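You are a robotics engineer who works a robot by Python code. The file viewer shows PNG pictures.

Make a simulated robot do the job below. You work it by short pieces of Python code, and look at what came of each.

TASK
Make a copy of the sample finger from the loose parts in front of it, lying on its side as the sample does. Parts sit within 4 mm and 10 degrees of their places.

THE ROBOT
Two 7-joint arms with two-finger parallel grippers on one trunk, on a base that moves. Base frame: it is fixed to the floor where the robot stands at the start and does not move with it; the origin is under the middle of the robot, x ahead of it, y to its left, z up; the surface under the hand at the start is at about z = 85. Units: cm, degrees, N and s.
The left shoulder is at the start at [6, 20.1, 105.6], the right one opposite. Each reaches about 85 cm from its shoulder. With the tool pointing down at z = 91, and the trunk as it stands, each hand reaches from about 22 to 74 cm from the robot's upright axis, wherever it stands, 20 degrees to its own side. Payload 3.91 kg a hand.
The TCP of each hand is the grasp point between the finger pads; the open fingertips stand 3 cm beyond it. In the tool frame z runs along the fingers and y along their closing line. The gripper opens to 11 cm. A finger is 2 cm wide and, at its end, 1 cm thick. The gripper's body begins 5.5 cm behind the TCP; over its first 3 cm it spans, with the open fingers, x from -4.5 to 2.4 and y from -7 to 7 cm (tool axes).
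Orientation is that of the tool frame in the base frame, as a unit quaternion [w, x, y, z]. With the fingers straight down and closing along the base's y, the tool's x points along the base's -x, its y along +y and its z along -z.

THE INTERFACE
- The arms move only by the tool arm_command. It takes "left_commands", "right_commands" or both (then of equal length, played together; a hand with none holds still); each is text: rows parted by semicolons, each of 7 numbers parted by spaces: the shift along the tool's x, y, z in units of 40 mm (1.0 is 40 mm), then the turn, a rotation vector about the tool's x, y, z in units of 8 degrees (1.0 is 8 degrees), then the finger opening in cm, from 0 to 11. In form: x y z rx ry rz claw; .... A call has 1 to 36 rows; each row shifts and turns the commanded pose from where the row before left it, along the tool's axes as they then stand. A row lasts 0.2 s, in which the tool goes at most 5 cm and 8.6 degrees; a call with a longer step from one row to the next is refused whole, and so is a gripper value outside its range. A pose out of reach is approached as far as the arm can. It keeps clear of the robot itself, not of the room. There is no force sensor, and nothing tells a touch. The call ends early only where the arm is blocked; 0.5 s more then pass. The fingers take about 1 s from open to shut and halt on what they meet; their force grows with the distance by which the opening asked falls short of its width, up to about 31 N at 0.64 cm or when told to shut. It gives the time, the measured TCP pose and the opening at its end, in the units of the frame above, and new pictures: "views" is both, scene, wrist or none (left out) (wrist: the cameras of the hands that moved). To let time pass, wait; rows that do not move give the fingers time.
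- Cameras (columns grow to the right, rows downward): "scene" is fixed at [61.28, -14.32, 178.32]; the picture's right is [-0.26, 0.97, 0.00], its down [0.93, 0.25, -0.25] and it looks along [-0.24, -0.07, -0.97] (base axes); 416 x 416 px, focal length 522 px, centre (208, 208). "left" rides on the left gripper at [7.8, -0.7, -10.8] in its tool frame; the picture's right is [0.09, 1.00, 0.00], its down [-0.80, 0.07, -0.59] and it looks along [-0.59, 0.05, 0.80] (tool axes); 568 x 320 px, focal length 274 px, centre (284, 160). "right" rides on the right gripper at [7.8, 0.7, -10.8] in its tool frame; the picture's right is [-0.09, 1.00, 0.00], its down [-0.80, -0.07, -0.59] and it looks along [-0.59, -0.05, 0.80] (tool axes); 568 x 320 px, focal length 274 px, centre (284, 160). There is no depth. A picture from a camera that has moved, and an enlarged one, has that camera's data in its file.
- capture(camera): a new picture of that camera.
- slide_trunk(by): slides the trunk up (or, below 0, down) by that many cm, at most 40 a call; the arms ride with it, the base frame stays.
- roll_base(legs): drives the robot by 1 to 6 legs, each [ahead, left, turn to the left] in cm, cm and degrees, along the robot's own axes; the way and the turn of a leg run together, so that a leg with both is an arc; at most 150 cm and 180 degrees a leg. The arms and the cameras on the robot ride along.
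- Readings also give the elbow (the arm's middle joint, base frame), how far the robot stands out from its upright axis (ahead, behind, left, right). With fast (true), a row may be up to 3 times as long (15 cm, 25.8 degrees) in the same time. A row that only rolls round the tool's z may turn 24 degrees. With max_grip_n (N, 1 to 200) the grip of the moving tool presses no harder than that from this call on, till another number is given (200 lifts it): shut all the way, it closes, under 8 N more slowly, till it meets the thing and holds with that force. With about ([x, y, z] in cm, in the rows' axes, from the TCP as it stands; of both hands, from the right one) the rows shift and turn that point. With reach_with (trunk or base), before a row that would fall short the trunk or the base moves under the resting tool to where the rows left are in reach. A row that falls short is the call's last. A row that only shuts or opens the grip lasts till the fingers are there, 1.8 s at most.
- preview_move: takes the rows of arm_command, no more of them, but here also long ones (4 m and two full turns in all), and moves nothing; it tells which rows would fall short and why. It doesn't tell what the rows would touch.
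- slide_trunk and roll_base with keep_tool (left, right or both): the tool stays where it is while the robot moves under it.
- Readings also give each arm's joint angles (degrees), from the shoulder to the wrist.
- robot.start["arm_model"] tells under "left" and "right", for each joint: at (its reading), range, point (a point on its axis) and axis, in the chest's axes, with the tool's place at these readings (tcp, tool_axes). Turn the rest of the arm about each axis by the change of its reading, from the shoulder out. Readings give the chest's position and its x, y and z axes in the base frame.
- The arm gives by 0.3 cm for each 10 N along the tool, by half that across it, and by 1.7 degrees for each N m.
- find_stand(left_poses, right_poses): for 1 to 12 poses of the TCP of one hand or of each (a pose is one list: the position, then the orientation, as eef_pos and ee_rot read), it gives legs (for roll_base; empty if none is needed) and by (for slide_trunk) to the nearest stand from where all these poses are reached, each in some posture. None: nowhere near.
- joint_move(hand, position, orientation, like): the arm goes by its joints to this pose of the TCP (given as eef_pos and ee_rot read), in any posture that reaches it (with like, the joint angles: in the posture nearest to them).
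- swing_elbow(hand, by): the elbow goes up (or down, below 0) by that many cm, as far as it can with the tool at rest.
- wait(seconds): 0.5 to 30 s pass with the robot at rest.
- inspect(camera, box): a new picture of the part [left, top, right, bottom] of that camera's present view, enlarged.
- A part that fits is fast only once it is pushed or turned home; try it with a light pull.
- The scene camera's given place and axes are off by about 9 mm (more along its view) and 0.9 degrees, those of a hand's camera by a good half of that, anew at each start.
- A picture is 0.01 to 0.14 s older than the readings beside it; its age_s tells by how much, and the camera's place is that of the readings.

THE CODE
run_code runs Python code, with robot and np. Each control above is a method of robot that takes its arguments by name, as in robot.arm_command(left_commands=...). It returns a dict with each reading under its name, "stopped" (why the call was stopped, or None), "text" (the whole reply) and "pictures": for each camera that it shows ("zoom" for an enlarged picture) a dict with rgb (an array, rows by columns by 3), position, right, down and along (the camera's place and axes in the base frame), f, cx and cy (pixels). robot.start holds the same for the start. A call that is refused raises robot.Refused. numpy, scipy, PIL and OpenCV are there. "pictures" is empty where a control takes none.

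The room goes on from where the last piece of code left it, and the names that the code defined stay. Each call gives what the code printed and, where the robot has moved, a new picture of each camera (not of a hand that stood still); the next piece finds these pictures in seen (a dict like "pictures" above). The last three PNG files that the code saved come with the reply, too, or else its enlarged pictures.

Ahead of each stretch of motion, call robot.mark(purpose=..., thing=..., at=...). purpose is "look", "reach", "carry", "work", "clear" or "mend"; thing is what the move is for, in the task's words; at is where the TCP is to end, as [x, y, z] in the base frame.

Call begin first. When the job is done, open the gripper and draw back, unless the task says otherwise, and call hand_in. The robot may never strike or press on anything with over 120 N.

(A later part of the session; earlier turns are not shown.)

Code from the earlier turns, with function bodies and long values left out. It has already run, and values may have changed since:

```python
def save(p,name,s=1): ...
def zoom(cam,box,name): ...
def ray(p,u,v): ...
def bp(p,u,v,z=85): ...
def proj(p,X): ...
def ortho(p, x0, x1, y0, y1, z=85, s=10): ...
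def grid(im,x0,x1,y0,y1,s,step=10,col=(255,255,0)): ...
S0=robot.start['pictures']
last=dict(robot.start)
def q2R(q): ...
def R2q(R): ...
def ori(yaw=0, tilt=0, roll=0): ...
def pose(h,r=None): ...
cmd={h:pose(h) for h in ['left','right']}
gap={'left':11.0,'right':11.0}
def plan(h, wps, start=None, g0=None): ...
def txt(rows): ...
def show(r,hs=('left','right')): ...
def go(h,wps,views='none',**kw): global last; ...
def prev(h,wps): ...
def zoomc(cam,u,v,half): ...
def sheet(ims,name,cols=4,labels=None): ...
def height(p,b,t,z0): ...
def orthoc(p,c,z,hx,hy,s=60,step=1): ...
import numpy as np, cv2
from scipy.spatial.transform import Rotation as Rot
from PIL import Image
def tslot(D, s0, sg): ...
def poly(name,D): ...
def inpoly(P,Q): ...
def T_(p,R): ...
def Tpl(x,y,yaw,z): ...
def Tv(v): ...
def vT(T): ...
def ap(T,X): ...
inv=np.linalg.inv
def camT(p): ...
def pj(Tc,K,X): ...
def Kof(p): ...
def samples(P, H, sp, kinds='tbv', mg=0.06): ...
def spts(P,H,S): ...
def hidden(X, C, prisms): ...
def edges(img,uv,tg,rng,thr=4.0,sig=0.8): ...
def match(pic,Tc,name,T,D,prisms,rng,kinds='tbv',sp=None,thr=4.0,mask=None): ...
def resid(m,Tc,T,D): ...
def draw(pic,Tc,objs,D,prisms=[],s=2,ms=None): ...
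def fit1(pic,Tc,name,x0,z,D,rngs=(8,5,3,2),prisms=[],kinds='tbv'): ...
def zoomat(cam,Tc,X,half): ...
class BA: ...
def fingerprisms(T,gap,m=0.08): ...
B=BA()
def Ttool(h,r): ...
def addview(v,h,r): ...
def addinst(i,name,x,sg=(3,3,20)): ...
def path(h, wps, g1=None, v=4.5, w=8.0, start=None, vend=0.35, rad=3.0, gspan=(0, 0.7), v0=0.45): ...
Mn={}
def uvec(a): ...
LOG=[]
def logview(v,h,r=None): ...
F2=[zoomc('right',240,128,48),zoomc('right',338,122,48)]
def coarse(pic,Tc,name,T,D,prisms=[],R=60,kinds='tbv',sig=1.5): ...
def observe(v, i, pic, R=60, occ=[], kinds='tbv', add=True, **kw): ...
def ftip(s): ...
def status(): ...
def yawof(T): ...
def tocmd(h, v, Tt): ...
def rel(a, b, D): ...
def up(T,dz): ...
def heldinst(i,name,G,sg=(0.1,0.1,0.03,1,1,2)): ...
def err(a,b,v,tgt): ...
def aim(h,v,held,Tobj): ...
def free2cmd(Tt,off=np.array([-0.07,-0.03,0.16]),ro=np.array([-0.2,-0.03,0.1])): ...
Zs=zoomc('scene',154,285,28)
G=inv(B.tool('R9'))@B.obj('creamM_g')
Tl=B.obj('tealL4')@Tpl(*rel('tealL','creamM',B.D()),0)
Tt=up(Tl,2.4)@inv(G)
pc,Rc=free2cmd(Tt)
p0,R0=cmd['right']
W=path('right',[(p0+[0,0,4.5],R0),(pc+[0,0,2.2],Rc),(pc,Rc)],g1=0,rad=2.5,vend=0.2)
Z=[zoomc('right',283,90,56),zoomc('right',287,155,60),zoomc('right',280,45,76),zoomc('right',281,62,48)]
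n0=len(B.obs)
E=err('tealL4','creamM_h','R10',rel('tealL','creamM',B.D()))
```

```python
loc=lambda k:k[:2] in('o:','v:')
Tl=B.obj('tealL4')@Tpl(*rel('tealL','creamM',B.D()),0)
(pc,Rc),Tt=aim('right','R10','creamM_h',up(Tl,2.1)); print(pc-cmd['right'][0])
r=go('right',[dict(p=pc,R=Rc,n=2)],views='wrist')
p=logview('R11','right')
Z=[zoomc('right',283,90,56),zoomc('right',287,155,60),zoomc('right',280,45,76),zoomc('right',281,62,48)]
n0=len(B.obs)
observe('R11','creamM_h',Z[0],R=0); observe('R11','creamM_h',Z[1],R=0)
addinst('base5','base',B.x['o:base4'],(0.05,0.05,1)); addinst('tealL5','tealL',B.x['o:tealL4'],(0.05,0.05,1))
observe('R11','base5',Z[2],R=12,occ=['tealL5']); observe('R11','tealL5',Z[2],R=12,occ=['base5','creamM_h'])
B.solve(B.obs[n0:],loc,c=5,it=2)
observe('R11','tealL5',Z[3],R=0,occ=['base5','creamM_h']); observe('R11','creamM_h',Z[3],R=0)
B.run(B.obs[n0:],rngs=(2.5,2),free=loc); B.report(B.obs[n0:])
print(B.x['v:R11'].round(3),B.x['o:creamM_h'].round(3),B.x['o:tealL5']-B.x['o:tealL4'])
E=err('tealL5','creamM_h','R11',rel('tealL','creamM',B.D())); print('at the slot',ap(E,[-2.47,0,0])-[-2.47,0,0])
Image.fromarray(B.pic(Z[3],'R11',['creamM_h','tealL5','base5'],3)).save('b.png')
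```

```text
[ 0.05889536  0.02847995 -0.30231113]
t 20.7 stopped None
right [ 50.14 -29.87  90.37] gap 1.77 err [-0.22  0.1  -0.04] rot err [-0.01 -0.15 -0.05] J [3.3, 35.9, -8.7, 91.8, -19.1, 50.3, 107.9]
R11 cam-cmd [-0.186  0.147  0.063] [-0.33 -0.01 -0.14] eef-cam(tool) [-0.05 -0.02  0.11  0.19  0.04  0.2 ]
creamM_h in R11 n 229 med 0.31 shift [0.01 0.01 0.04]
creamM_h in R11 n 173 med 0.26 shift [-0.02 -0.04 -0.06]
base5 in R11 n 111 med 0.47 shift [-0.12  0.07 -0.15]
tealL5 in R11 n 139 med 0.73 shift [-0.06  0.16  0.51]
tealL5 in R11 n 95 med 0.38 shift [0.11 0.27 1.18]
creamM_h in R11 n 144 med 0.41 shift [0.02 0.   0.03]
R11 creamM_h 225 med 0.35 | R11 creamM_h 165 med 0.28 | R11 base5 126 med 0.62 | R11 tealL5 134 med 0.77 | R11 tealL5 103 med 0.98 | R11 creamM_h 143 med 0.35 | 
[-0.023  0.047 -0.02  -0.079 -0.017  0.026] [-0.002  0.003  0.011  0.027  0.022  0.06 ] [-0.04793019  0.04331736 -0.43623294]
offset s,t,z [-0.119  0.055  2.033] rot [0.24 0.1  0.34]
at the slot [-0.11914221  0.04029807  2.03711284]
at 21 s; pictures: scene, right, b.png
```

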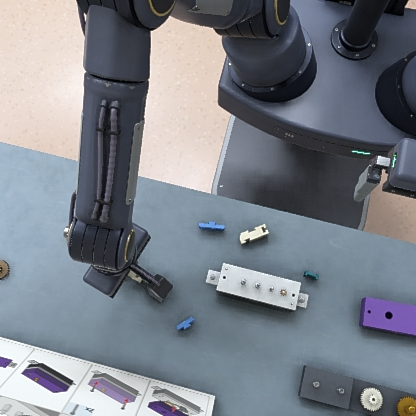

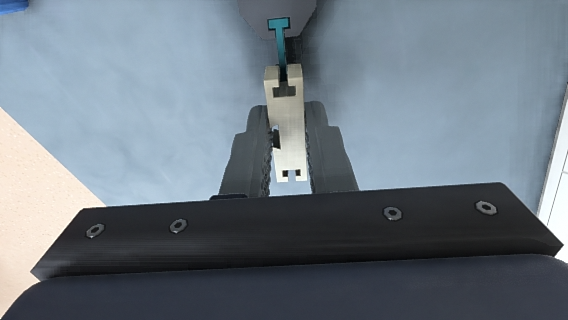

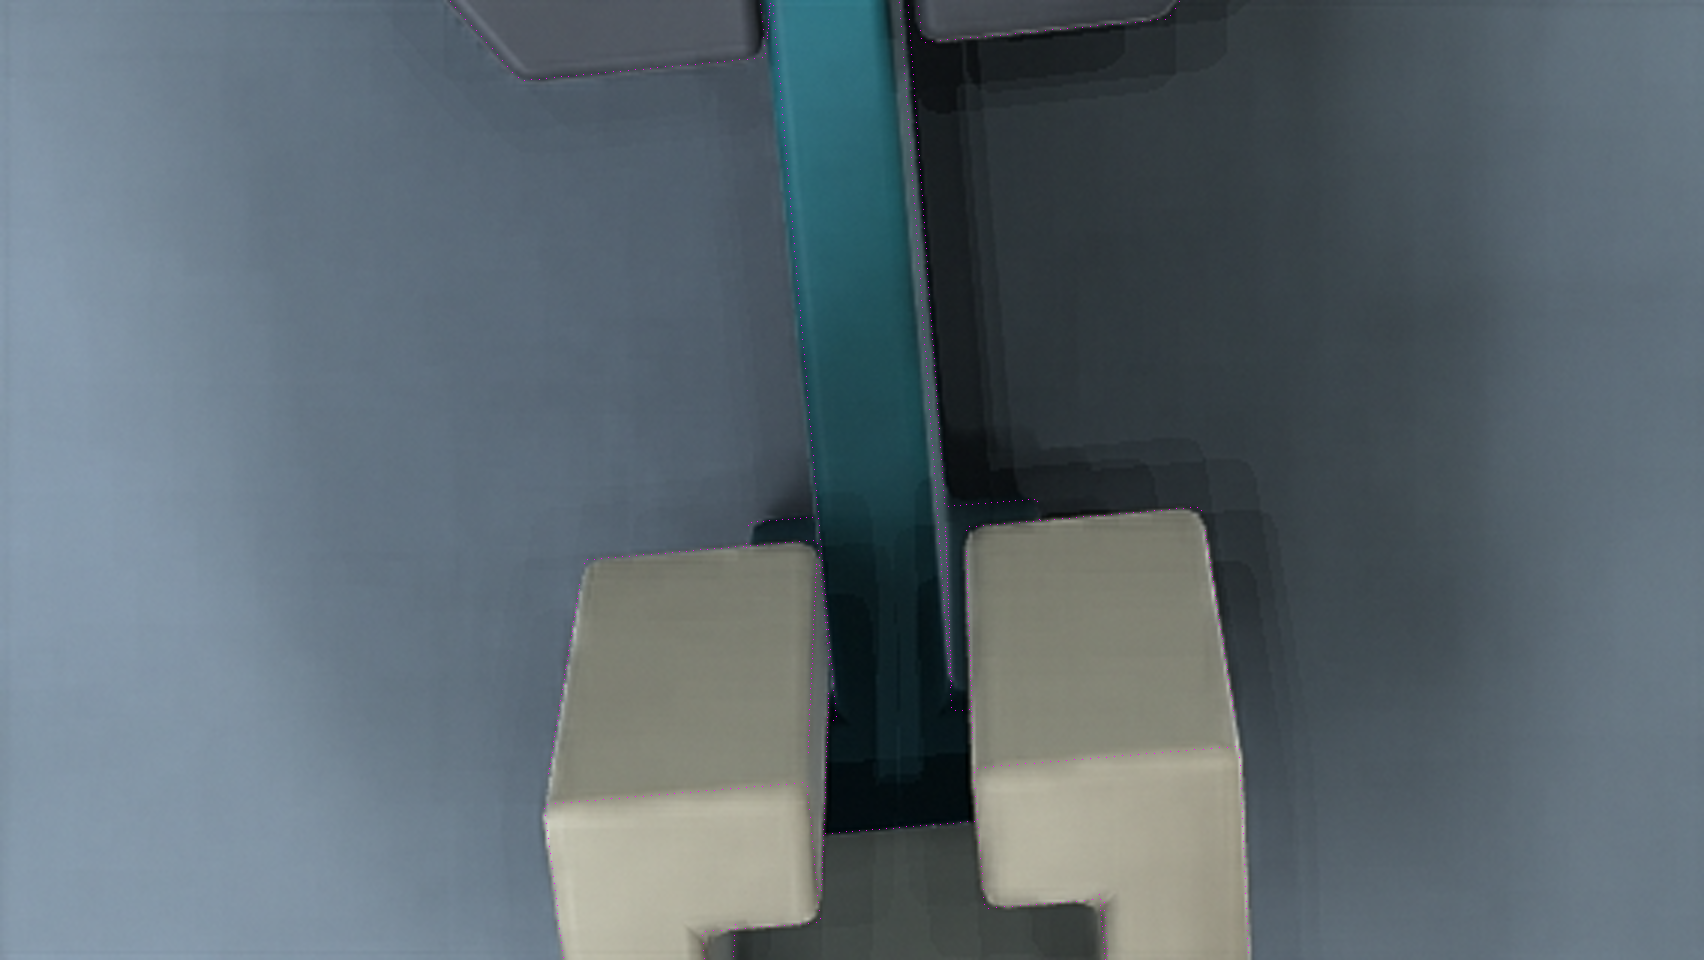

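```python
print(p['position'],p['along'],p['age_s'])
for z in Z: print(z['position'],z['along'],z['age_s'])
q=robot.capture(camera='right')['pictures']['right']; print(q['position'],q['along'])
for o in B.obs:
    if o['v'][0]=='R' and o['v'] not in('R0',): 
        Tc=camT(o['pic'])@inv(Mn['right']); d=Tc[:3,3]-B.views[o['v']]['T'][:3,3]
        if np.abs(d).max()>0.005: print(o['v'],o['i'],d.round(3))
for l in LOG:
    Ta=B.tool(l['v']); print(l['v'],(Ta[:3,3]-l['Tm'][:3,3]).round(3),np.degrees(Rot.from_matrix(Ta[:3,:3]@l['Tm'][:3,:3].T).as_rotvec()).round(2),B.x['v:'+l['v']].round(2),l['J'])
print(last['text'])
```

```text
[ 52.87 -22.55 101.33] [-0.2107 -0.5541 -0.8054] 0.02
[ 52.87 -22.55 101.33] [-0.2107 -0.5541 -0.8054] 0.02
[ 52.87 -22.55 101.33] [-0.2107 -0.5541 -0.8054] 0.02
[ 52.87 -22.55 101.33] [-0.2107 -0.5541 -0.8054] 0.02
[ 52.87 -22.55 101.33] [-0.2107 -0.5541 -0.8054] 0.02
[ 52.87 -22.55 101.33] [-0.2107 -0.5541 -0.8054]
R6 tealL_h3 [-0.006  0.009  0.01 ]
R6 base2 [-0.006  0.009  0.01 ]
R6 tealL_h3 [-0.006  0.009  0.01 ]
R6 base2 [-0.006  0.009  0.01 ]
R6 blueL [-0.006  0.009  0.01 ]
R2 [-0.095 -0.011  0.237] [ 0.07 -0.01  0.05] [ 0.02  0.    0.02 -0.04  0.01 -0.  ] [25.8, 40.8, -0.5, 65.3, -19.4, 66.2, 58.2]
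R3 [-0.097 -0.069  0.182] [-0.11 -0.05 -0.07] [-0.    0.   -0.02  0.02  0.02  0.  ] [26.4, 44.2, -1.5, 68.3, -19.6, 59.4, 59.4]
R4 [-0.087  0.016  0.148] [-0.35 -0.04  0.46] [-0.02 -0.02  0.01  0.1  -0.04 -0.02] [0.4, 36.9, -8.6, 91.0, -19.4, 51.4, 111.7]
R5 [-0.043  0.024  0.15 ] [-0.26 -0.06  0.26] [ 0.01  0.02 -0.01  0.01 -0.02  0.02] [1.8, 37.1, -7.9, 90.9, -18.5, 50.9, 109.7]
R6 [-0.078 -0.074  0.155] [-0.33  0.15 -0.03] [ 0.02 -0.01 -0.02  0.03  0.04 -0.04] [2.0, 37.7, -8.0, 91.2, -18.5, 50.0, 109.7]
R7 [-0.028 -0.084  0.156] [-0.37  0.05 -0.05] [ 0.   -0.    0.05  0.01 -0.01  0.  ] [2.4, 39.3, -8.3, 91.5, -18.6, 47.9, 109.7]
R8 [0.005 0.019 0.088] [-0.29 -0.14 -0.04] [ 0.05  0.04  0.01  0.03  0.08 -0.06] [-16.3, 65.0, -4.6, 55.4, -16.9, 65.7, 128.2]
R9 [-0.044  0.043  0.155] [-0.28 -0.3  -0.08] [ 0.   -0.    0.    0.02 -0.03 -0.  ] [-16.4, 64.8, -4.7, 55.7, -16.9, 65.3, 128.3]
R10 [-0.143 -0.035  0.151] [-0.17 -0.17  0.22] [-0.05 -0.01 -0.04 -0.08 -0.02 -0.06] [3.4, 35.3, -8.5, 91.9, -19.2, 50.6, 107.3]
R11 [-0.148  0.112  0.083] [-0.14 -0.39  0.11] [-0.02  0.05 -0.02 -0.08 -0.02  0.03] [3.3, 35.9, -8.7, 91.8, -19.1, 50.3, 107.9]
time: 20.7
left_eef_pos: [37.12, 6.42, 117.21]
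left_ee_rot: [-0.001, 0.0, 1.0, 0.0]
left_finger_gap: 11.0
left_joint angles: [-29.0, 15.2, 10.9, 88.2, -18.1, 90.2, 41.9]
left_elbow: [13.68, 27.2, 137.83]
right_eef_pos: [50.14, -29.87, 90.37]
right_ee_rot: [0.001, 0.8, 0.6, 0.002]
right_finger_gap: 1.77
right_joint angles: [3.3, 35.9, -8.7, 91.8, -19.1, 50.3, 107.9]
right_elbow: [25.68, -30.55, 130.96]
right joints allow a turn about the tool's z of: [110.0, -310.0]
trunk travel left (down, up): [-50.0, 9.0]
robot x, y, heading: [0.17, -0.03, -0.2]
stands out: [56.2, 28.7, 34.8, 36.6]
chest position: [0.17, -0.09, 105.59]
chest axes: [[1.0, 0.0, -0.0019], [0.0, 1.0, 0.0004], [0.0019, -0.0004, 1.0]]
at 21 s; pictures: none, as the robot has not moved
```

```python
cnt={'n':11}
def newview():
    cnt['n']+=1; v='R%d'%cnt['n']; logview(v,'right'); return v
def remeasure(v,held,tabl,boxes,R=12,show_i=-1,sgo=(0.08,0.08,1.5),sgh=None,name='b.png'):
    # held: instance id or None; tabl: ids of table parts (copied to new instances); boxes: (u,v,half,[names])
    n0=len(B.obs); ids={}
    for i in tabl:
        nm=B.inst[i]['name']; j=nm+'@'+v; addinst(j,nm,B.x['o:'+i],sgo); ids[nm]=j
    if held:
        nm=B.inst[held]['name']
        if sgh is not None:
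            j=nm+'_h@'+v; heldinst(j,nm,inv(B.tool(v))@B.obj(held,v),sgh); held=j
        ids[nm]=held
    Z=[]
    for (u,w,hf,names) in boxes:
        z=zoomc('right',u,w,hf); Z.append(z)
        for nm in names:
            o=dict(v=v,i=ids[nm],pic=z,occ=[j for j in ids.values() if j!=ids[nm]]); B.obs.append(o)
    B.run(B.obs[n0:],rngs=(R,8,5,3,2,2),free=loc); B.report(B.obs[n0:])
    print(v,B.x['v:'+v].round(3),{nm:(B.x['o:'+j]-B.x0['o:'+j]).round(3).tolist() for nm,j in ids.items()})
    Image.fromarray(B.pic(Z[show_i],v,list(ids.values()),3)).save(name)
    return ids,Z
def offs(a,b,v,tgt,at):
    E=err(a,b,v,tgt); d=ap(E,at)-at; print('at the joint',d.round(3)); return d
Tl=B.obj('tealL5')@Tpl(*rel('tealL','creamM',B.D()),0)
E=inv(Tl)@B.obj('creamM_h','R11'); d=ap(E,[-2.47,0,0])-[-2.47,0,0]
pc=cmd['right'][0]-Tl[:3,:3]@np.array([d[0],d[1],0])
r=go('right',[dict(p=pc,n=1)],views='wrist')
v=newview()
bx=[(283,90,56,['creamM']),(287,155,60,['creamM']),(280,45,76,['base','tealL']),(281,62,48,['tealL','creamM'])]
ids,Z=remeasure(v,'creamM_h',['base5','tealL5'],bx)
d=offs(ids['tealL'],ids['creamM'],v,rel('tealL','creamM',B.D()),np.array([-2.47,0,0]))
```

```text
t 21.4 stopped None
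right [ 50.16 -30.17  90.52] gap 1.77 err [-0.12 -0.1   0.11] rot err [-0.01 -0.15 -0.05] J [3.5, 35.8, -8.7, 91.8, -19.1, 50.2, 107.7]
R12 cam-cmd [0.044 0.022 0.209] [-0.31 -0.05 -0.16] eef-cam(tool) [-0.16 -0.13  0.1   0.17  0.08  0.22]
R12 creamM_h 227 med 0.39 | R12 creamM_h 165 med 0.27 | R12 base@R12 114 med 0.35 | R12 tealL@R12 148 med 0.25 | R12 tealL@R12 114 med 0.27 | R12 creamM_h 143 med 0.39 | 
R12 [ 0.007 -0.033 -0.017  0.062  0.035 -0.023] {'base': [0.116, -0.059, -0.031], 'tealL': [0.1, -0.052, 0.619], 'creamM': [-0.002, 0.002, 0.012, -0.017, 0.019, 0.066]}
offset s,t,z [0.005 0.028 2.176] rot [ 0.03  0.1  -0.2 ]
at the joint [0.005 0.037 2.18 ]
at 21 s; pictures: scene, b.png
```

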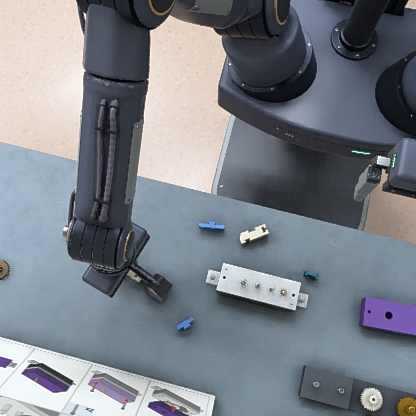

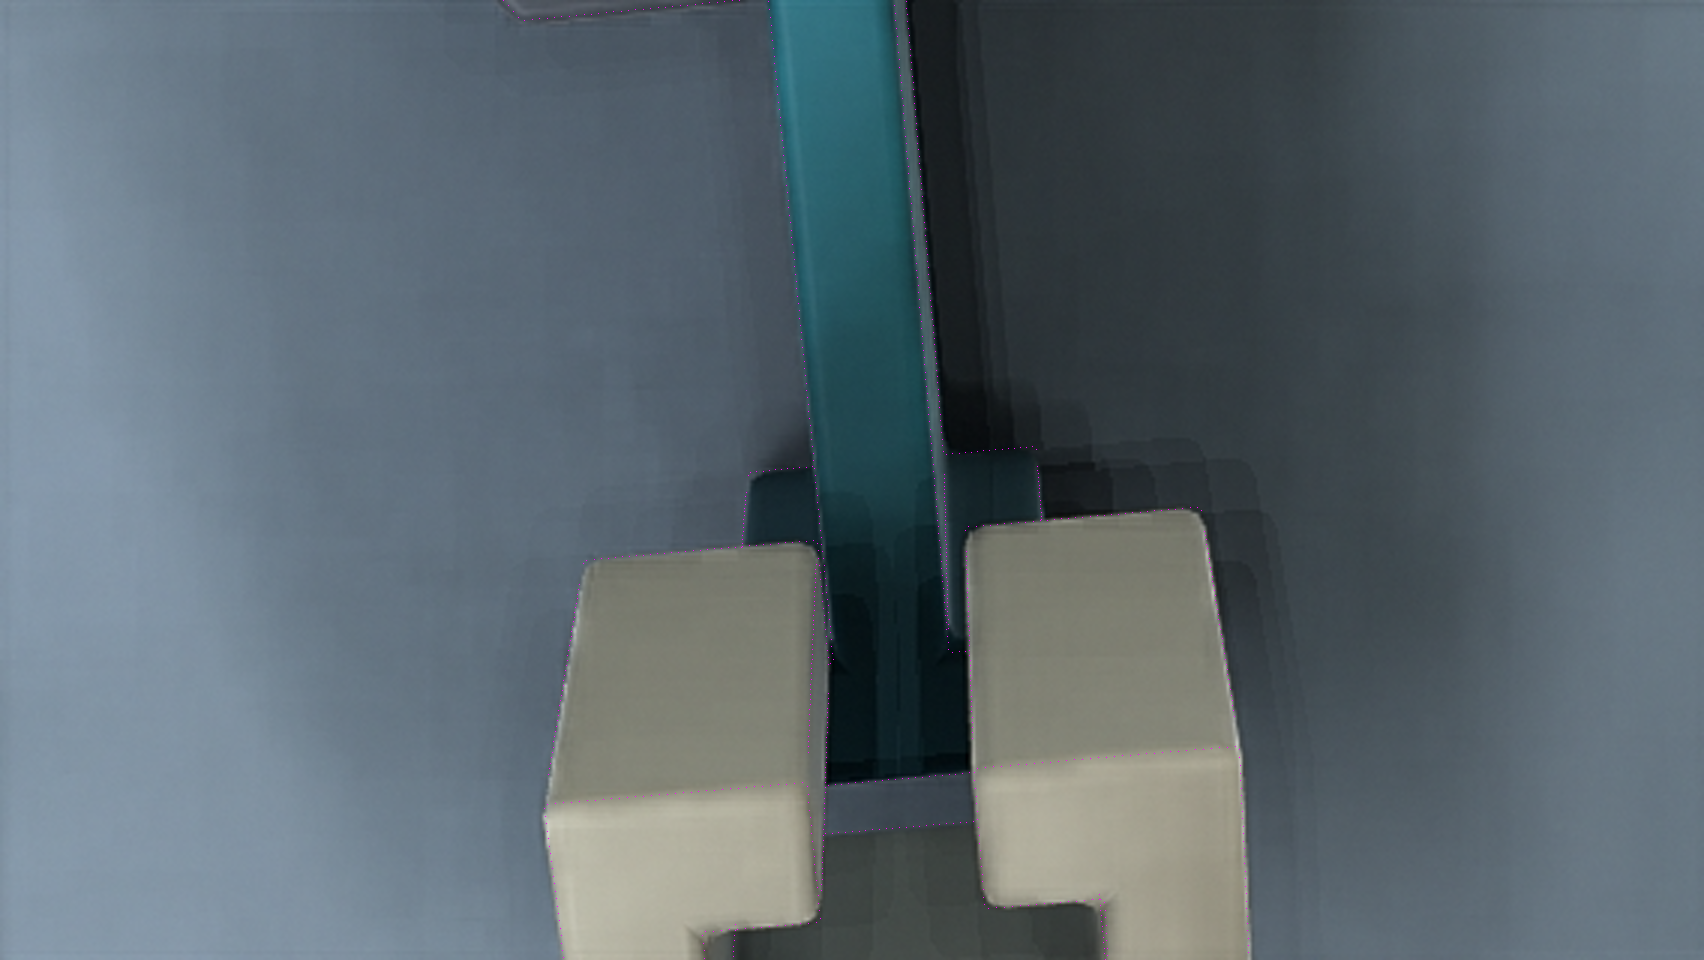

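```python
for o in B.obs:
    mp={'base5':'base4','tealL5':'tealL4','base@R12':'base4','tealL@R12':'tealL4'}
    o['i']=mp.get(o['i'],o['i']); o['occ']=[mp.get(j,j) for j in o.get('occ',[])]
for k in B.x:
    if k.startswith('v:'): B.sg[k]=np.array([0.08]*3+[0.12]*3)
B.solve(c=10,it=3); B.run(rngs=(3,2)); status(); B.report(B.obs[-18:])
def sources():
    A=[]
    for l in LOG:
        Ta=B.tool(l['v']); row=[]
        for k in ['Tm','Tc','Te']: row+=list(Ta[:3,3]-l[k][:3,3])+list(np.degrees(Rot.from_matrix(Ta[:3,:3]@l[k][:3,:3].T).as_rotvec()))
        A.append(row); print(l['v'].ljust(4),' | '.join(' '.join('%5.2f'%x for x in row[i:i+3]) for i in range(0,18,3)))
    A=np.array(A); print('mean',A.mean(0).round(2)); print('sd',A.std(0).round(2))
sources()
for v in ['R10','R11','R12']: offs('tealL4','creamM_h',v,rel('tealL','creamM',B.D()),np.array([-2.47,0,0]))
for i in ['base','base2','base3','base4']: print(i,B.x['o:'+i].round(3))
print({k:float(round(v,3)) for k,v in B.D().items()})
```

```text
scene [0.855 0.708 1.252 1.42  0.547 1.002] [0.172 0.152 0.157 0.092 0.105 0.081]
right [-0.105  0.319  0.405  0.085 -0.101 -0.037] [0.02  0.027 0.033 0.084 0.068 0.056]
tz [84.93] [0.032]
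fin [0.959 3.027 0.072] [0.007 0.027 0.011]
R10 creamM_h 226 med 0.34 | R10 creamM_h 167 med 0.25 | R10 base4 113 med 0.22 | R10 tealL4 146 med 0.38 | R10 tealL4 109 med 0.68 | R10 creamM_h 142 med 0.45 | R11 creamM_h 225 med 0.33 | R11 creamM_h 170 med 0.27 | R11 base4 117 med 0.32 | R11 tealL4 136 med 0.24 | R11 tealL4 107 med 0.35 | R11 creamM_h 143 med 0.40 | R12 creamM_h 227 med 0.33 | R12 creamM_h 169 med 0.25 | R12 base4 114 med 0.26 | R12 tealL4 147 med 0.23 | R12 tealL4 114 med 0.25 | R12 creamM_h 143 med 0.41 | 
R2   -0.12 -0.06  0.21 |  0.04 -0.02  0.05 | -0.03 -0.03 -0.04 | -0.01 -0.05 -0.00 |  0.05  0.07  0.16 | -0.02 -0.27  0.08
R3   -0.10 -0.07  0.20 | -0.09 -0.03 -0.07 |  0.00 -0.00  0.03 |  0.03  0.04 -0.00 | -0.09  0.10  0.04 |  0.06 -0.08  0.00
R4   -0.09  0.03  0.12 | -0.35 -0.03  0.41 | -0.03  0.00 -0.05 | -0.01  0.11 -0.03 |  0.21  0.16  0.07 | -0.14 -0.04  0.08
R5   -0.04  0.04  0.13 | -0.29 -0.05  0.24 |  0.02  0.02 -0.01 | -0.05  0.03 -0.05 |  0.23 -0.04  0.18 | -0.05 -0.14  0.03
R6   -0.08 -0.04  0.13 | -0.37  0.13 -0.02 | -0.01  0.06  0.00 |  0.01 -0.01  0.06 |  0.18 -0.11  0.09 | -0.01 -0.19  0.07
R7   -0.04 -0.07  0.10 | -0.35  0.05 -0.05 | -0.01  0.02 -0.11 |  0.02  0.02 -0.00 |  0.09 -0.17 -0.09 |  0.01 -0.27  0.05
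R8    0.08  0.10  0.06 | -0.27 -0.13 -0.07 |  0.13  0.11 -0.03 |  0.10  0.01  0.04 |  0.11  0.03 -0.05 |  0.00 -0.19  0.06
R9   -0.04  0.04  0.12 | -0.31 -0.29 -0.08 |  0.00  0.00 -0.04 | -0.06  0.04  0.00 |  0.19  0.02 -0.03 | -0.09 -0.10 -0.04
R10  -0.15 -0.02  0.21 | -0.15 -0.21  0.19 | -0.03 -0.03  0.10 | -0.03 -0.10  0.03 |  0.07  0.11 -0.01 | -0.09 -0.19  0.07
R11  -0.08  0.09  0.17 | -0.08 -0.29  0.16 |  0.11 -0.06  0.10 |  0.02  0.02  0.02 |  0.14 -0.01  0.21 | -0.07 -0.15  0.22
R12  -0.05  0.06  0.23 | -0.09 -0.24  0.23 | -0.09  0.04  0.02 |  0.04  0.04  0.07 |  0.08  0.16  0.12 | -0.08 -0.10  0.29
mean [-0.06  0.01  0.15 -0.21 -0.1   0.09  0.01  0.01 -0.    0.01  0.01  0.01
  0.11  0.03  0.06 -0.04 -0.16  0.08]
sd [0.06 0.06 0.05 0.13 0.13 0.16 0.06 0.04 0.06 0.04 0.05 0.03 0.09 0.1
 0.09 0.05 0.07 0.09]
offset s,t,z [ 0.018 -0.048  2.494] rot [0.12 0.2  0.2 ]
at the joint [ 0.018 -0.057  2.502]
offset s,t,z [-0.143  0.034  2.149] rot [ 0.07  0.21 -0.22]
at the joint [-0.143  0.044  2.158]
offset s,t,z [-0.005  0.032  2.212] rot [ 0.03  0.18 -0.15]
at the joint [-0.005  0.039  2.22 ]
base [  51.464  -25.88  -105.977]
base2 [  51.455  -25.951 -106.271]
base3 [  51.489  -25.988 -105.867]
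base4 [  51.449  -25.903 -105.865]
{'H': 1.96, 'wn': 0.215, 'lp': 0.375, 'ws': 0.527, 'dp': 0.871, 'hw': 0.478, 'ht': 0.368, 'wb': 0.172, 'LL': 3.051, 'LS': 2.247, 'bw': 0.896, 'LM': 6.194, 'LT': 5.207, 'dm': 0.56, 'db': 0.776, 'dd': 0.435, 'BL': 3.573, 'BW': 1.792, 'Bc': 1.2, 'Bf': 0.893, 'Tp': 2.602, 'Tn': 4.008, 'nm': 0.35, 'nb': 0.58, 'nd': 0.44, 'Tc1': 0.75, 'Tc2': 0.874, 'PL': 4.602, 'PS': 3.187, 'pt': 0.618, 'pc': 0.194, 'pm': 0.461, 'pb': 0.678, 'pd': 0.431, 'N0': 1.097, 'N1': 1.284, 'N2': 1.997, 'Nt': 0.379, 'Ne': 0.08, 'qm': 0.292, 'qb': 0.494, 'qd': 0.436}
at 21 s; pictures: none, as the robot has not moved
```

```python
for k in B.x:
    if k.startswith('v:'): B.sg[k]=np.array([0.06]*3+[0.08]*3)
def logview(v,h,r=None):
    r=r or last
    p=r['pictures'].get(h) if r.get('pictures') else None
    if p is None: p=robot.capture(camera=h)['pictures'][h]
    Tc=camT(p)@inv(Mn[h]); Te=Ttool(h,r); Tm=T_(*cmd[h])
    LOG.append(dict(v=v,Tc=Tc,Te=Te,Tm=Tm,J=r[h+'_joint angles'],pic=p))
    T=Tc.copy(); T[:3,3]=0.55*Tc[:3,3]+0.3*(Tm[:3,3]+[-0.06,0.01,0.15])+0.15*(Te[:3,3]+[0.11,0.03,0.06])
    B.views[v]=dict(cam=h,T=T,gap=r[h+'_finger_gap']); B.add('v:'+v,np.zeros(6),[0.05]*3+[0.08]*3)
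    print(v,'cam-cmd',(Tc[:3,3]-Tm[:3,3]).round(3),'eef-cmd',(Te[:3,3]-Tm[:3,3]).round(3))
    return p
Tl=B.obj('tealL4')@Tpl(*rel('tealL','creamM',B.D()),0)
pc=cmd['right'][0]-Tl[:3,:3]@np.array([0,0.035,0])
robot.mark(purpose='work',thing='middle bone onto the long link',at=list((B.tool('R12')[:3,3]-[0,0,2.2]).round(1)))
r=go('right',[dict(p=pc-[0,0,0.1],n=1),dict(p=pc-[0,0,0.75],n=3)],views='wrist')
v=newview()
bx=[(283,90,56,['creamM']),(287,155,60,['creamM']),(280,45,76,['base','tealL']),(281,62,48,['tealL','creamM'])]
ids,Z=remeasure(v,'creamM_h',['base4','tealL4'],bx,sgh=(0.05,0.05,0.05,1,2,1))
d=offs(ids['tealL'],ids['creamM'],v,rel('tealL','creamM',B.D()),np.array([-2.47,0,0]))
```

```text
t 22.4 stopped None
right [ 49.96 -30.02  89.82] gap 1.77 err [-0.29  0.04  0.16] rot err [-0.01 -0.15 -0.05] J [3.7, 36.4, -8.9, 92.2, -19.1, 49.2, 107.7]
R13 cam-cmd [-0.125 -0.067  0.212] eef-cmd [-0.29   0.043  0.158]
R13 creamM_h@R13 212 med 0.29 | R13 creamM_h@R13 160 med 0.28 | R13 base@R13 130 med 0.39 | R13 tealL@R13 144 med 0.55 | R13 tealL@R13 109 med 0.79 | R13 creamM_h@R13 132 med 0.35 | 
R13 [ 0.025 -0.001 -0.048 -0.027 -0.001 -0.005] {'base': [-0.009, -0.019, -0.544], 'tealL': [-0.005, -0.044, -1.255], 'creamM': [-0.001, 0.003, 0.001, 0.097, 0.007, 0.003]}
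offset s,t,z [0.024 0.039 1.477] rot [0.25 0.14 0.87]
at the joint [2.500e-02 1.000e-03 1.483e+00]
at 23 s; pictures: scene, right, b.png
```

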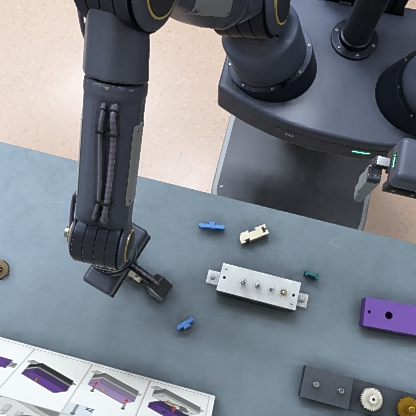

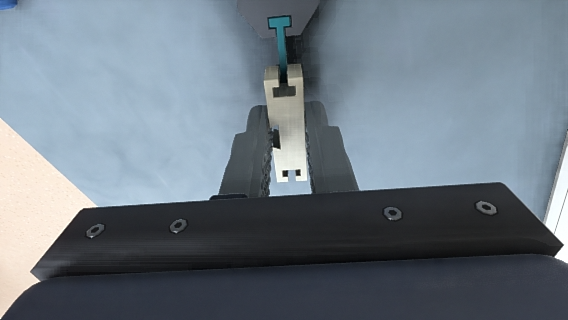

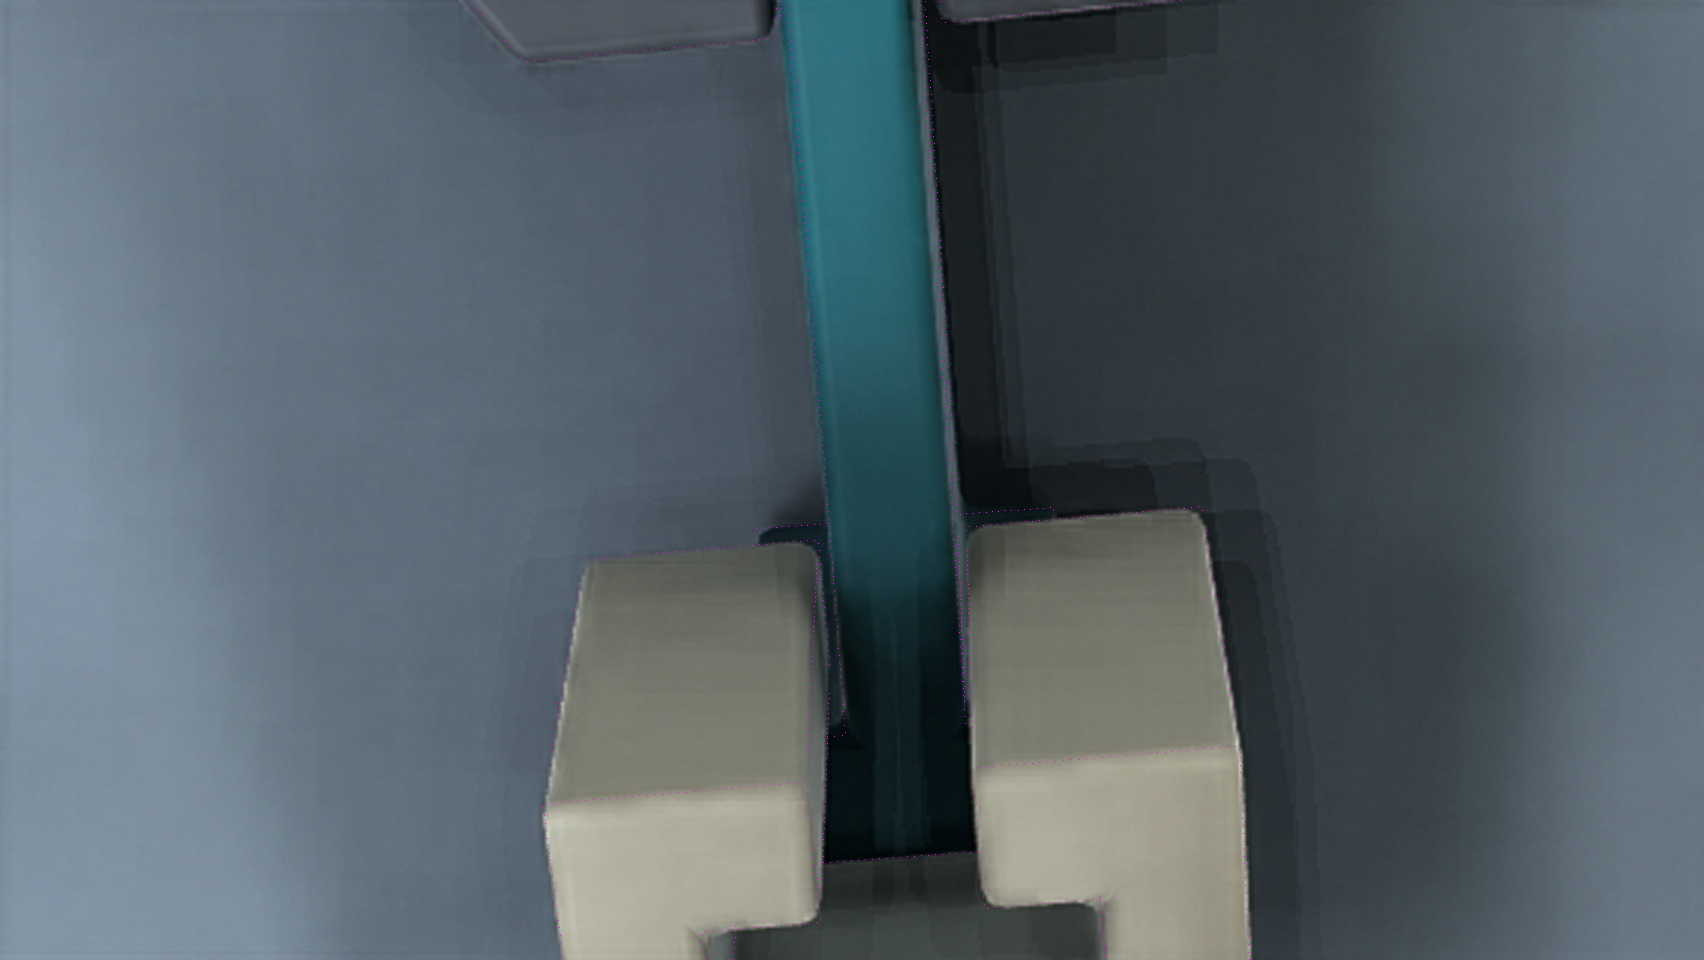

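```python
pc,Rc=cmd['right']
r=go('right',[dict(p=pc-[0,0,1.1],n=2),dict(p=pc-[0,0,1.48],n=2)],views='wrist')
v=newview()
bx=[(283,90,56,['creamM','tealL']),(287,155,60,['creamM']),(280,55,90,['base','tealL'])]
ids,Z=remeasure(v,ids['creamM'],[ids['base'],ids['tealL']],bx,sgh=(0.05,0.05,0.05,1,2,1),show_i=0)
d=offs(ids['tealL'],ids['creamM'],v,rel('tealL','creamM',B.D()),np.array([-2.47,0,0]))
```

```text
t 23.7 stopped None
right [ 50.01 -30.07  88.44] gap 1.77 err [-0.24 -0.01  0.26] rot err [-0.01 -0.15 -0.05] J [4.1, 38.1, -9.2, 92.4, -19.2, 47.2, 107.8]
R14 cam-cmd [-0.05   0.044  0.329] eef-cmd [-0.24  -0.007  0.258]
R14 creamM_h@R14 206 med 0.39 | R14 tealL@R14 87 med 0.49 | R14 creamM_h@R14 163 med 0.26 | R14 base@R14 119 med 0.18 | R14 tealL@R14 129 med 0.68 | 
R14 [ 0.008 -0.007  0.04  -0.013 -0.008  0.002] {'base': [-0.003, 0.021, 0.622], 'tealL': [0.013, -0.045, 0.393], 'creamM': [-0.003, -0.0, 0.003, -0.003, 0.014, -0.033]}
offset s,t,z [-0.071  0.006 -0.009] rot [0.14 0.25 0.49]
at the joint [-0.071 -0.015  0.001]
at 24 s; pictures: scene, right, b.png
```

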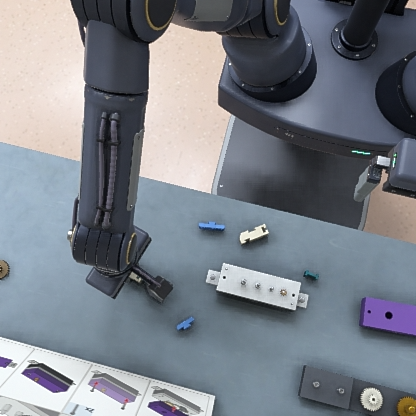

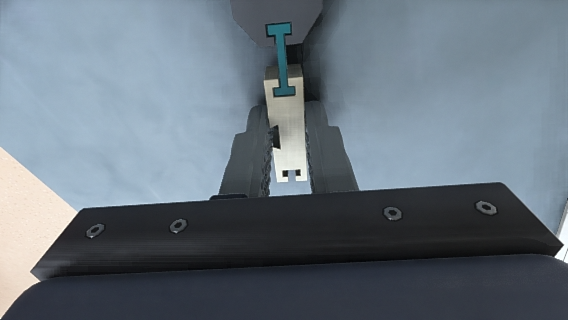

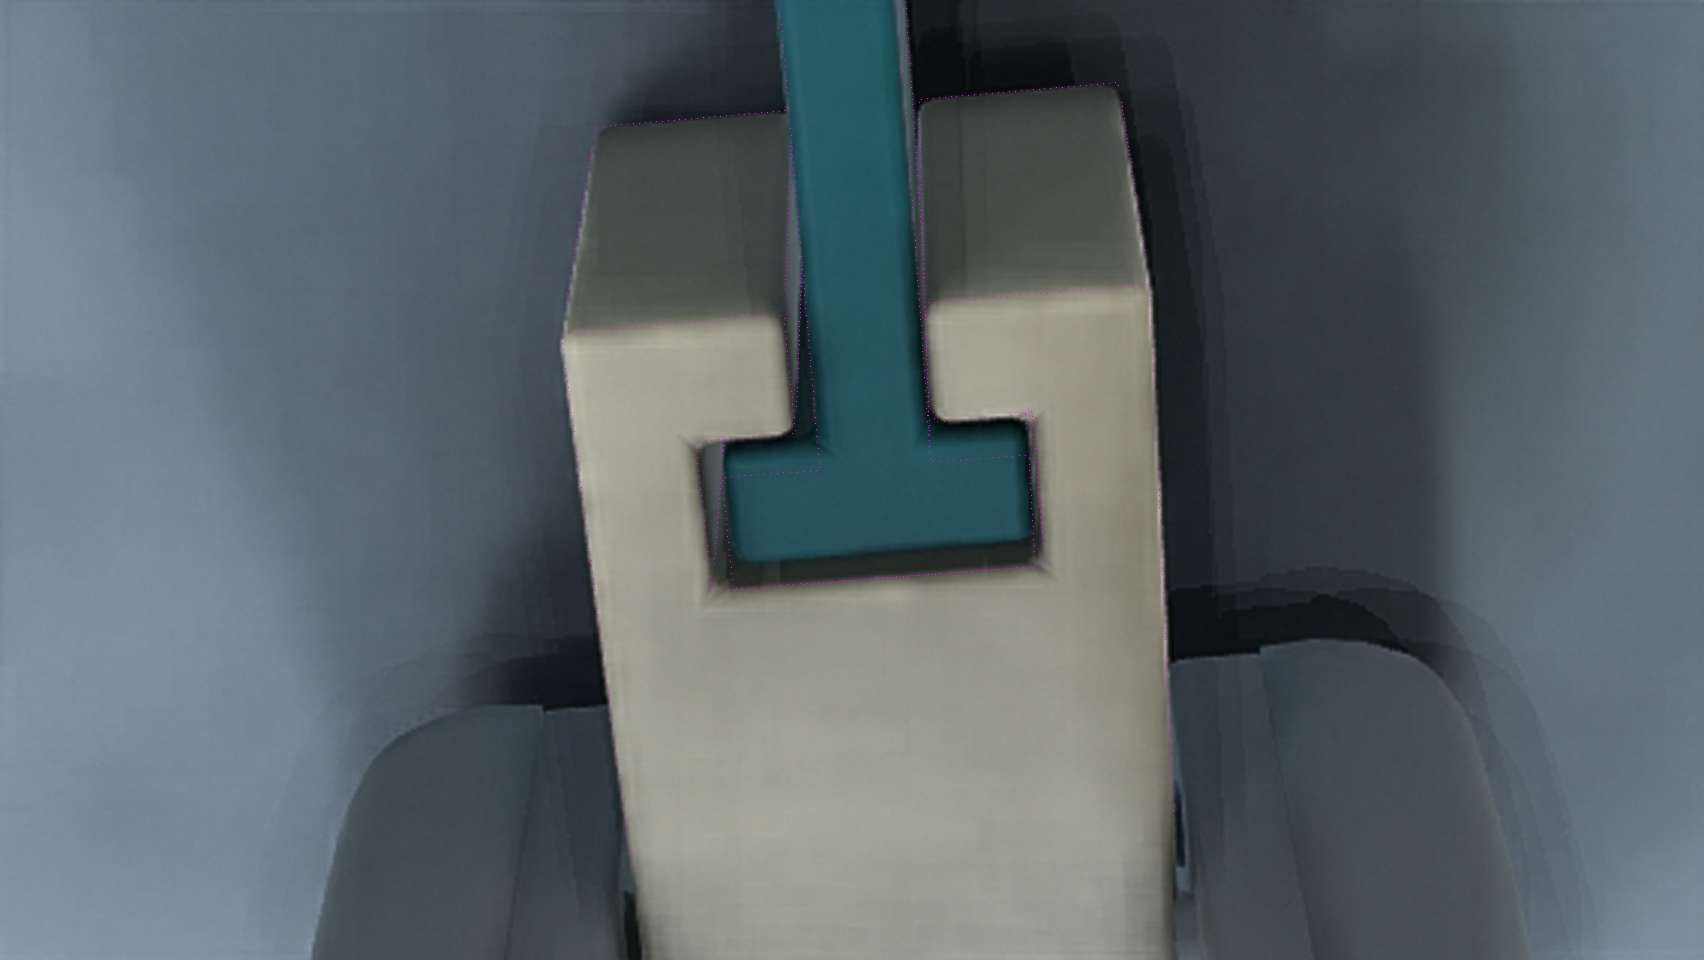

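```python
B.obs=[o for o in B.obs if o['i']!='tealL@R14']
idsM=ids
def bpT(Tc,pic,u,v,z):
    K=Kof(pic); d=Tc[:3,:3]@np.array([(u-K[1])/K[0],(v-K[2])/K[0],1]); return Tc[:3,3]+d*(z-Tc[2,3])/d[2]
M=B.mount('right')
for f,uv,g in [(F2[0],(443,52),4),(F2[0],(400,52),4),(F2[0],(345,85),4),(F2[0],(290,210),4),(F2[0],(272,285),4),(F2[0],(174,312),4),(F2[0],(110,478),4),(F2[1],(1335-852,70),4),(F2[1],(1406-852,255),4),(F2[1],(1505-852,264),4),(F2[1],(1600-852,478),4)]:
    d=M[:3,:3]@np.array([(uv[0]/1.5-f['cx'])/f['f'],(uv[1]/1.5-f['cy'])/f['f'],1]); o=M[:3,3]
    print([(o+d*(x-o[0])/d[0]-[0,np.sign((o+d*10)[1])*g/2,0]).round(2) for x in (1.0,0.5)])
zl=zoomc('left',238,85,48); save(zl,'a.png',2)
Zs2=zoomc('scene',303,287,30); save(Zs2,'b.png',2)
print(zl['position'],S0['left']['position'])
```

```text
[array([ 1.  , -0.41,  2.97]), array([ 0.5 , -0.64,  4.06])]
[array([ 1.  , -0.68,  3.02]), array([ 0.5 , -0.93,  4.12])]
[array([ 1.  , -0.96,  2.62]), array([ 0.5 , -1.23,  3.68])]
[array([ 1.  , -1.02,  1.09]), array([ 0.5 , -1.3 ,  2.03])]
[array([ 1.  , -0.96,  0.28]), array([ 0.5 , -1.24,  1.16])]
[array([ 1.  , -1.44,  0.08]), array([ 0.5 , -1.76,  0.94])]
[array([ 1.  , -1.42, -1.41]), array([ 0.5 , -1.73, -0.67])]
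[array([1.  , 1.02, 2.45]), array([0.5 , 1.22, 3.5 ])]
[array([1.  , 1.  , 0.24]), array([0.5 , 1.2 , 1.11])]
[array([1.  , 1.46, 0.07]), array([0.5 , 1.69, 0.93])]
[array([ 1.  ,  1.44, -1.84]), array([ 0.5 ,  1.67, -1.13])]
[ 29.51   5.85 128.09] [ 29.48   5.72 128.17]
at 24 s; pictures: a.png, b.png
```

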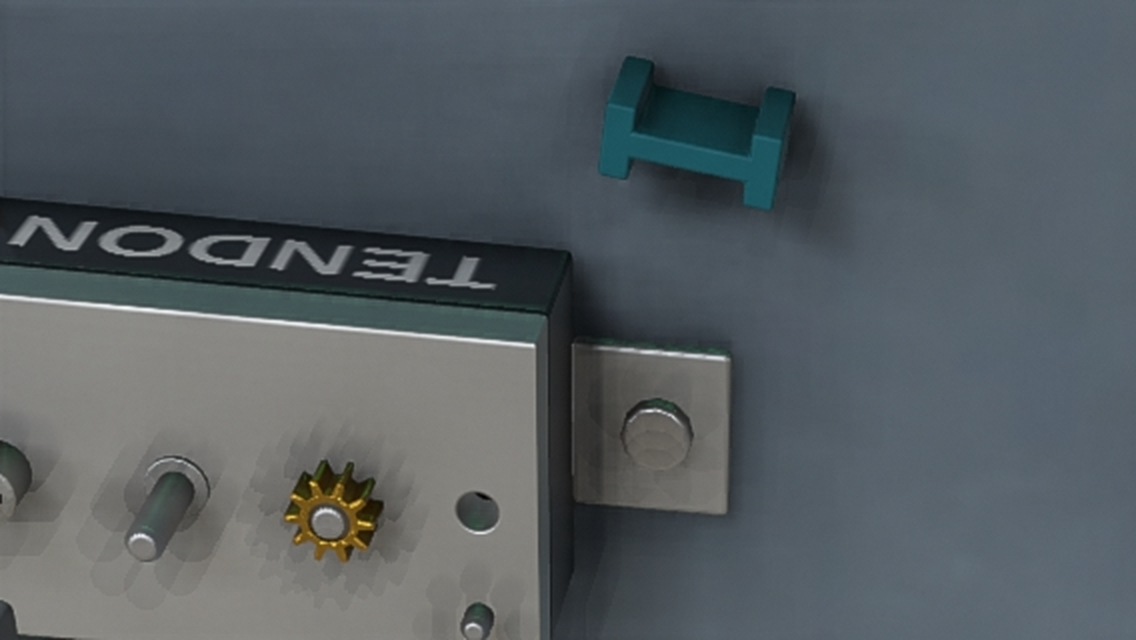

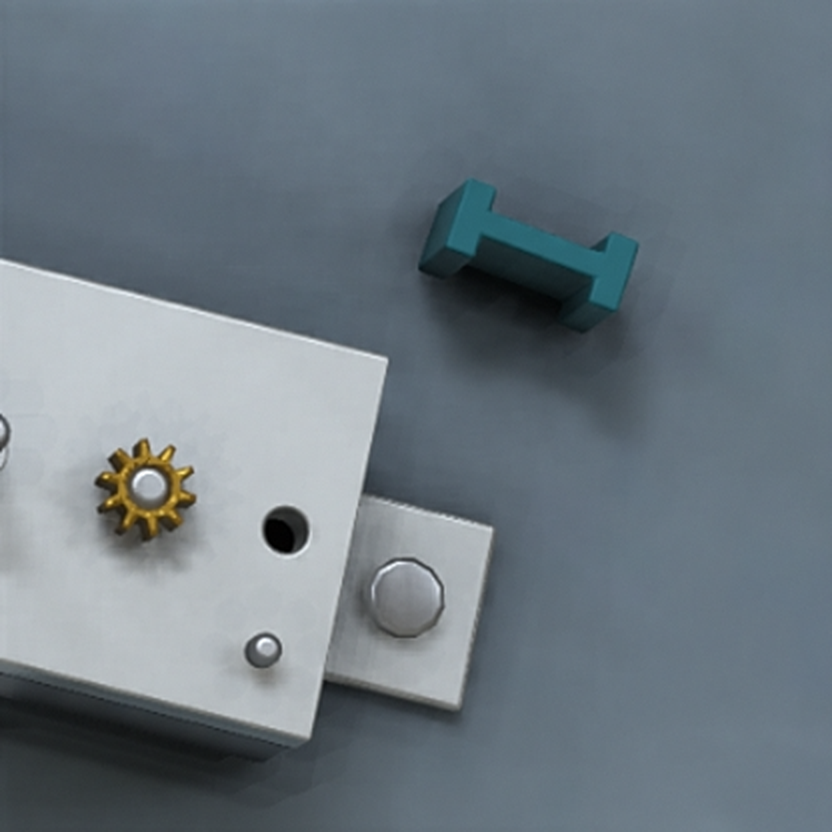

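```python
def tri(obsl):
    A=np.zeros((3,3));b=np.zeros(3)
    for Tc,pic,u,v in obsl:
        K=Kof(pic); d=Tc[:3,:3]@np.array([(u-K[1])/K[0],(v-K[2])/K[0],1]); d/=np.linalg.norm(d); P=np.eye(3)-np.outer(d,d); A+=P; b+=P@Tc[:3,3]
    return np.linalg.solve(A,b)
cl=B.cam('L0'); cs=B.cam('S')
print('top corner',tri([(cl,zl,536/2,345/2),(cs,Zs2,388/2,357/2)]).round(2))
print('bottom corner',bpT(cl,zl,571/2,251/2,B.x['tz'][0]).round(2))
print('tab',tri([(cl,zl,730/2,356/2),(cs,Zs2,494/2,527/2)]).round(2))
print('gear shaft',tri([(cl,zl,329/2,522/2),(cs,Zs2,148/2,484/2)]).round(2))
print('link corner',tri([(cl,zl,770/2,209/2),(cs,Zs2,619/2,310/2)]).round(2),B.x['o:tealS'])
print('creamT',B.x['o:creamT'],'blueL',B.x['o:blueL'],'blueS',B.x['o:blueS'],'orange',B.x['o:orange'])
print('plate front edge',bpT(cs,Zs2,0,259/2,89).round(2))
```

```text
top corner [45.5  -0.66 88.3 ]
bottom corner [45.49 -0.69 84.93]
tab [46.71  1.51 85.13]
gear shaft [47.84 -3.28 89.03]
link corner [43.97  2.19 86.94] [ 43.40261612   1.14428921 -97.69285455]
creamT [ 38.76105247 -10.32484277 -54.4947093 ] blueL [ 38.84643883 -17.84604077  98.07973529] blueS [ 56.88979479 -17.90755504 -45.00257631] orange [ 39.33389004 -41.25858731 129.72649923]
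plate front edge [45.59 -5.59 89.  ]
at 24 s; pictures: none, as the robot has not moved
```

```python
TZ=B.x['tz'][0]; x=B.x['o:tealS']; g=x[:2]+1.1*uvec(x[2])
Tg=T_([g[0],g[1],TZ+3.8],ori(x[2])); Th=up(Tg,3.5); pc,Rc=free2cmd(Th); p0,R0=cmd['right']
W=path('right',[(p0+[0,0,7.5],R0),(pc+[-1,0,4],Rc),(pc,Rc)],g1=1.6,rad=3,gspan=(0.35,1))
r=prev('right',W+[dict(p=pc-[0,0,3.5])])
pl,Rl=cmd['left']
WL=path('left',[(pl+[-2,20,0],Rl)])
r=prev('left',WL)
print(len(W),len(WL))
```

```text
12 every row is in reach
7 every row is in reach
11 7
at 24 s; pictures: scene
```

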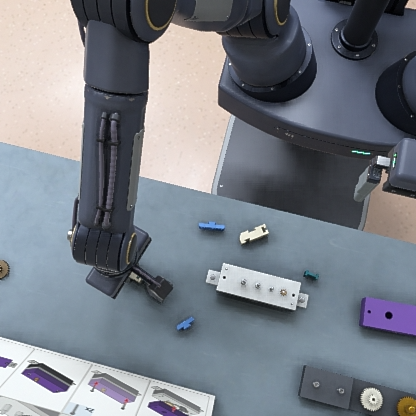

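```python
def go2(WR,WL,views='none',**kw):
    global last
    rr,er,gr=plan('right',WR); rl,el,gl=plan('left',WL)
    n=max(len(rr),len(rl))
    rr+=[[0]*6+[gr]]*(n-len(rr)); rl+=[[0]*6+[gl]]*(n-len(rl))
    r=robot.arm_command(left_commands=txt(rl),right_commands=txt(rr),views=views,**kw)
    last=r; cmd['right']=er; cmd['left']=el; gap['right']=gr; gap['left']=gl; show(r)
    if r['stopped']: print(r['text'])
    return r
robot.mark(purpose='clear',thing='middle bone',at=list((p0+[0,0,7.5]).round(1)))
r=go('right',[dict(g=3.0,n=1)])
W=path('right',[(p0+[0,0,7.5],R0),(pc+[-1,0,4],Rc),(pc,Rc)],g1=1.6,rad=3,gspan=(0.35,1))
WL=path('left',[(pl+[-1,16,0],Rl)])
robot.mark(purpose='reach',thing='short teal link',at=list(Tg[:3,3].round(1)))
r=go2(W,WL,views='wrist')
v=newview()
Z=[zoomc('right',283,68,56)]
o=observe(v,'tealS',Z[0],R=30)
B.solve(c=5,it=2); B.run(rngs=(2.5,)); status(); print(B.x['o:tealS'],B.x['v:'+v].round(3))
Image.fromarray(B.pic(Z[0],v,['tealS'],2)).save('b.png')
```

```text
t 24.5 stopped None
right [ 49.94 -30.01  88.23] gap 2.96 err [-0.31  0.05  0.05] rot err [-0.06  0.11 -0.05] J [4.0, 38.2, -9.3, 92.4, -19.2, 47.1, 107.9]
t 27.9 stopped None
left [ 36.17  22.54 117.32] gap 11.0 err [-0.09  0.11  0.11] rot err [0. 0. 0.] J [-15.0, 0.2, 1.7, 94.7, -19.2, 91.1, 17.3]
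right [43.12  0.19 92.11] gap 1.56 err [-0.21  0.11  0.04] rot err [-0.03  0.12 -0.23] J [-30.4, 44.0, -0.6, 97.8, -21.8, 50.6, 143.7]
R15 cam-cmd [-0.022  0.075  0.07 ] eef-cmd [-0.205  0.106  0.04 ]
tealS in R15 n 186 med 0.26 shift [-0.06 -0.13  0.03]
scene [0.866 0.723 1.446 1.429 0.515 0.945] [0.163 0.144 0.108 0.089 0.1   0.059]
right [-0.112  0.31   0.431  0.086 -0.069 -0.076] [0.016 0.024 0.026 0.072 0.054 0.048]
tz [84.939] [0.024]
fin [0.959 3.038 0.067] [0.007 0.025 0.01 ]
[ 43.38102729   1.0661867  -97.60340531] [ 0.052  0.033  0.02  -0.004  0.011  0.002]
at 28 s; pictures: scene, right, left, b.png
```

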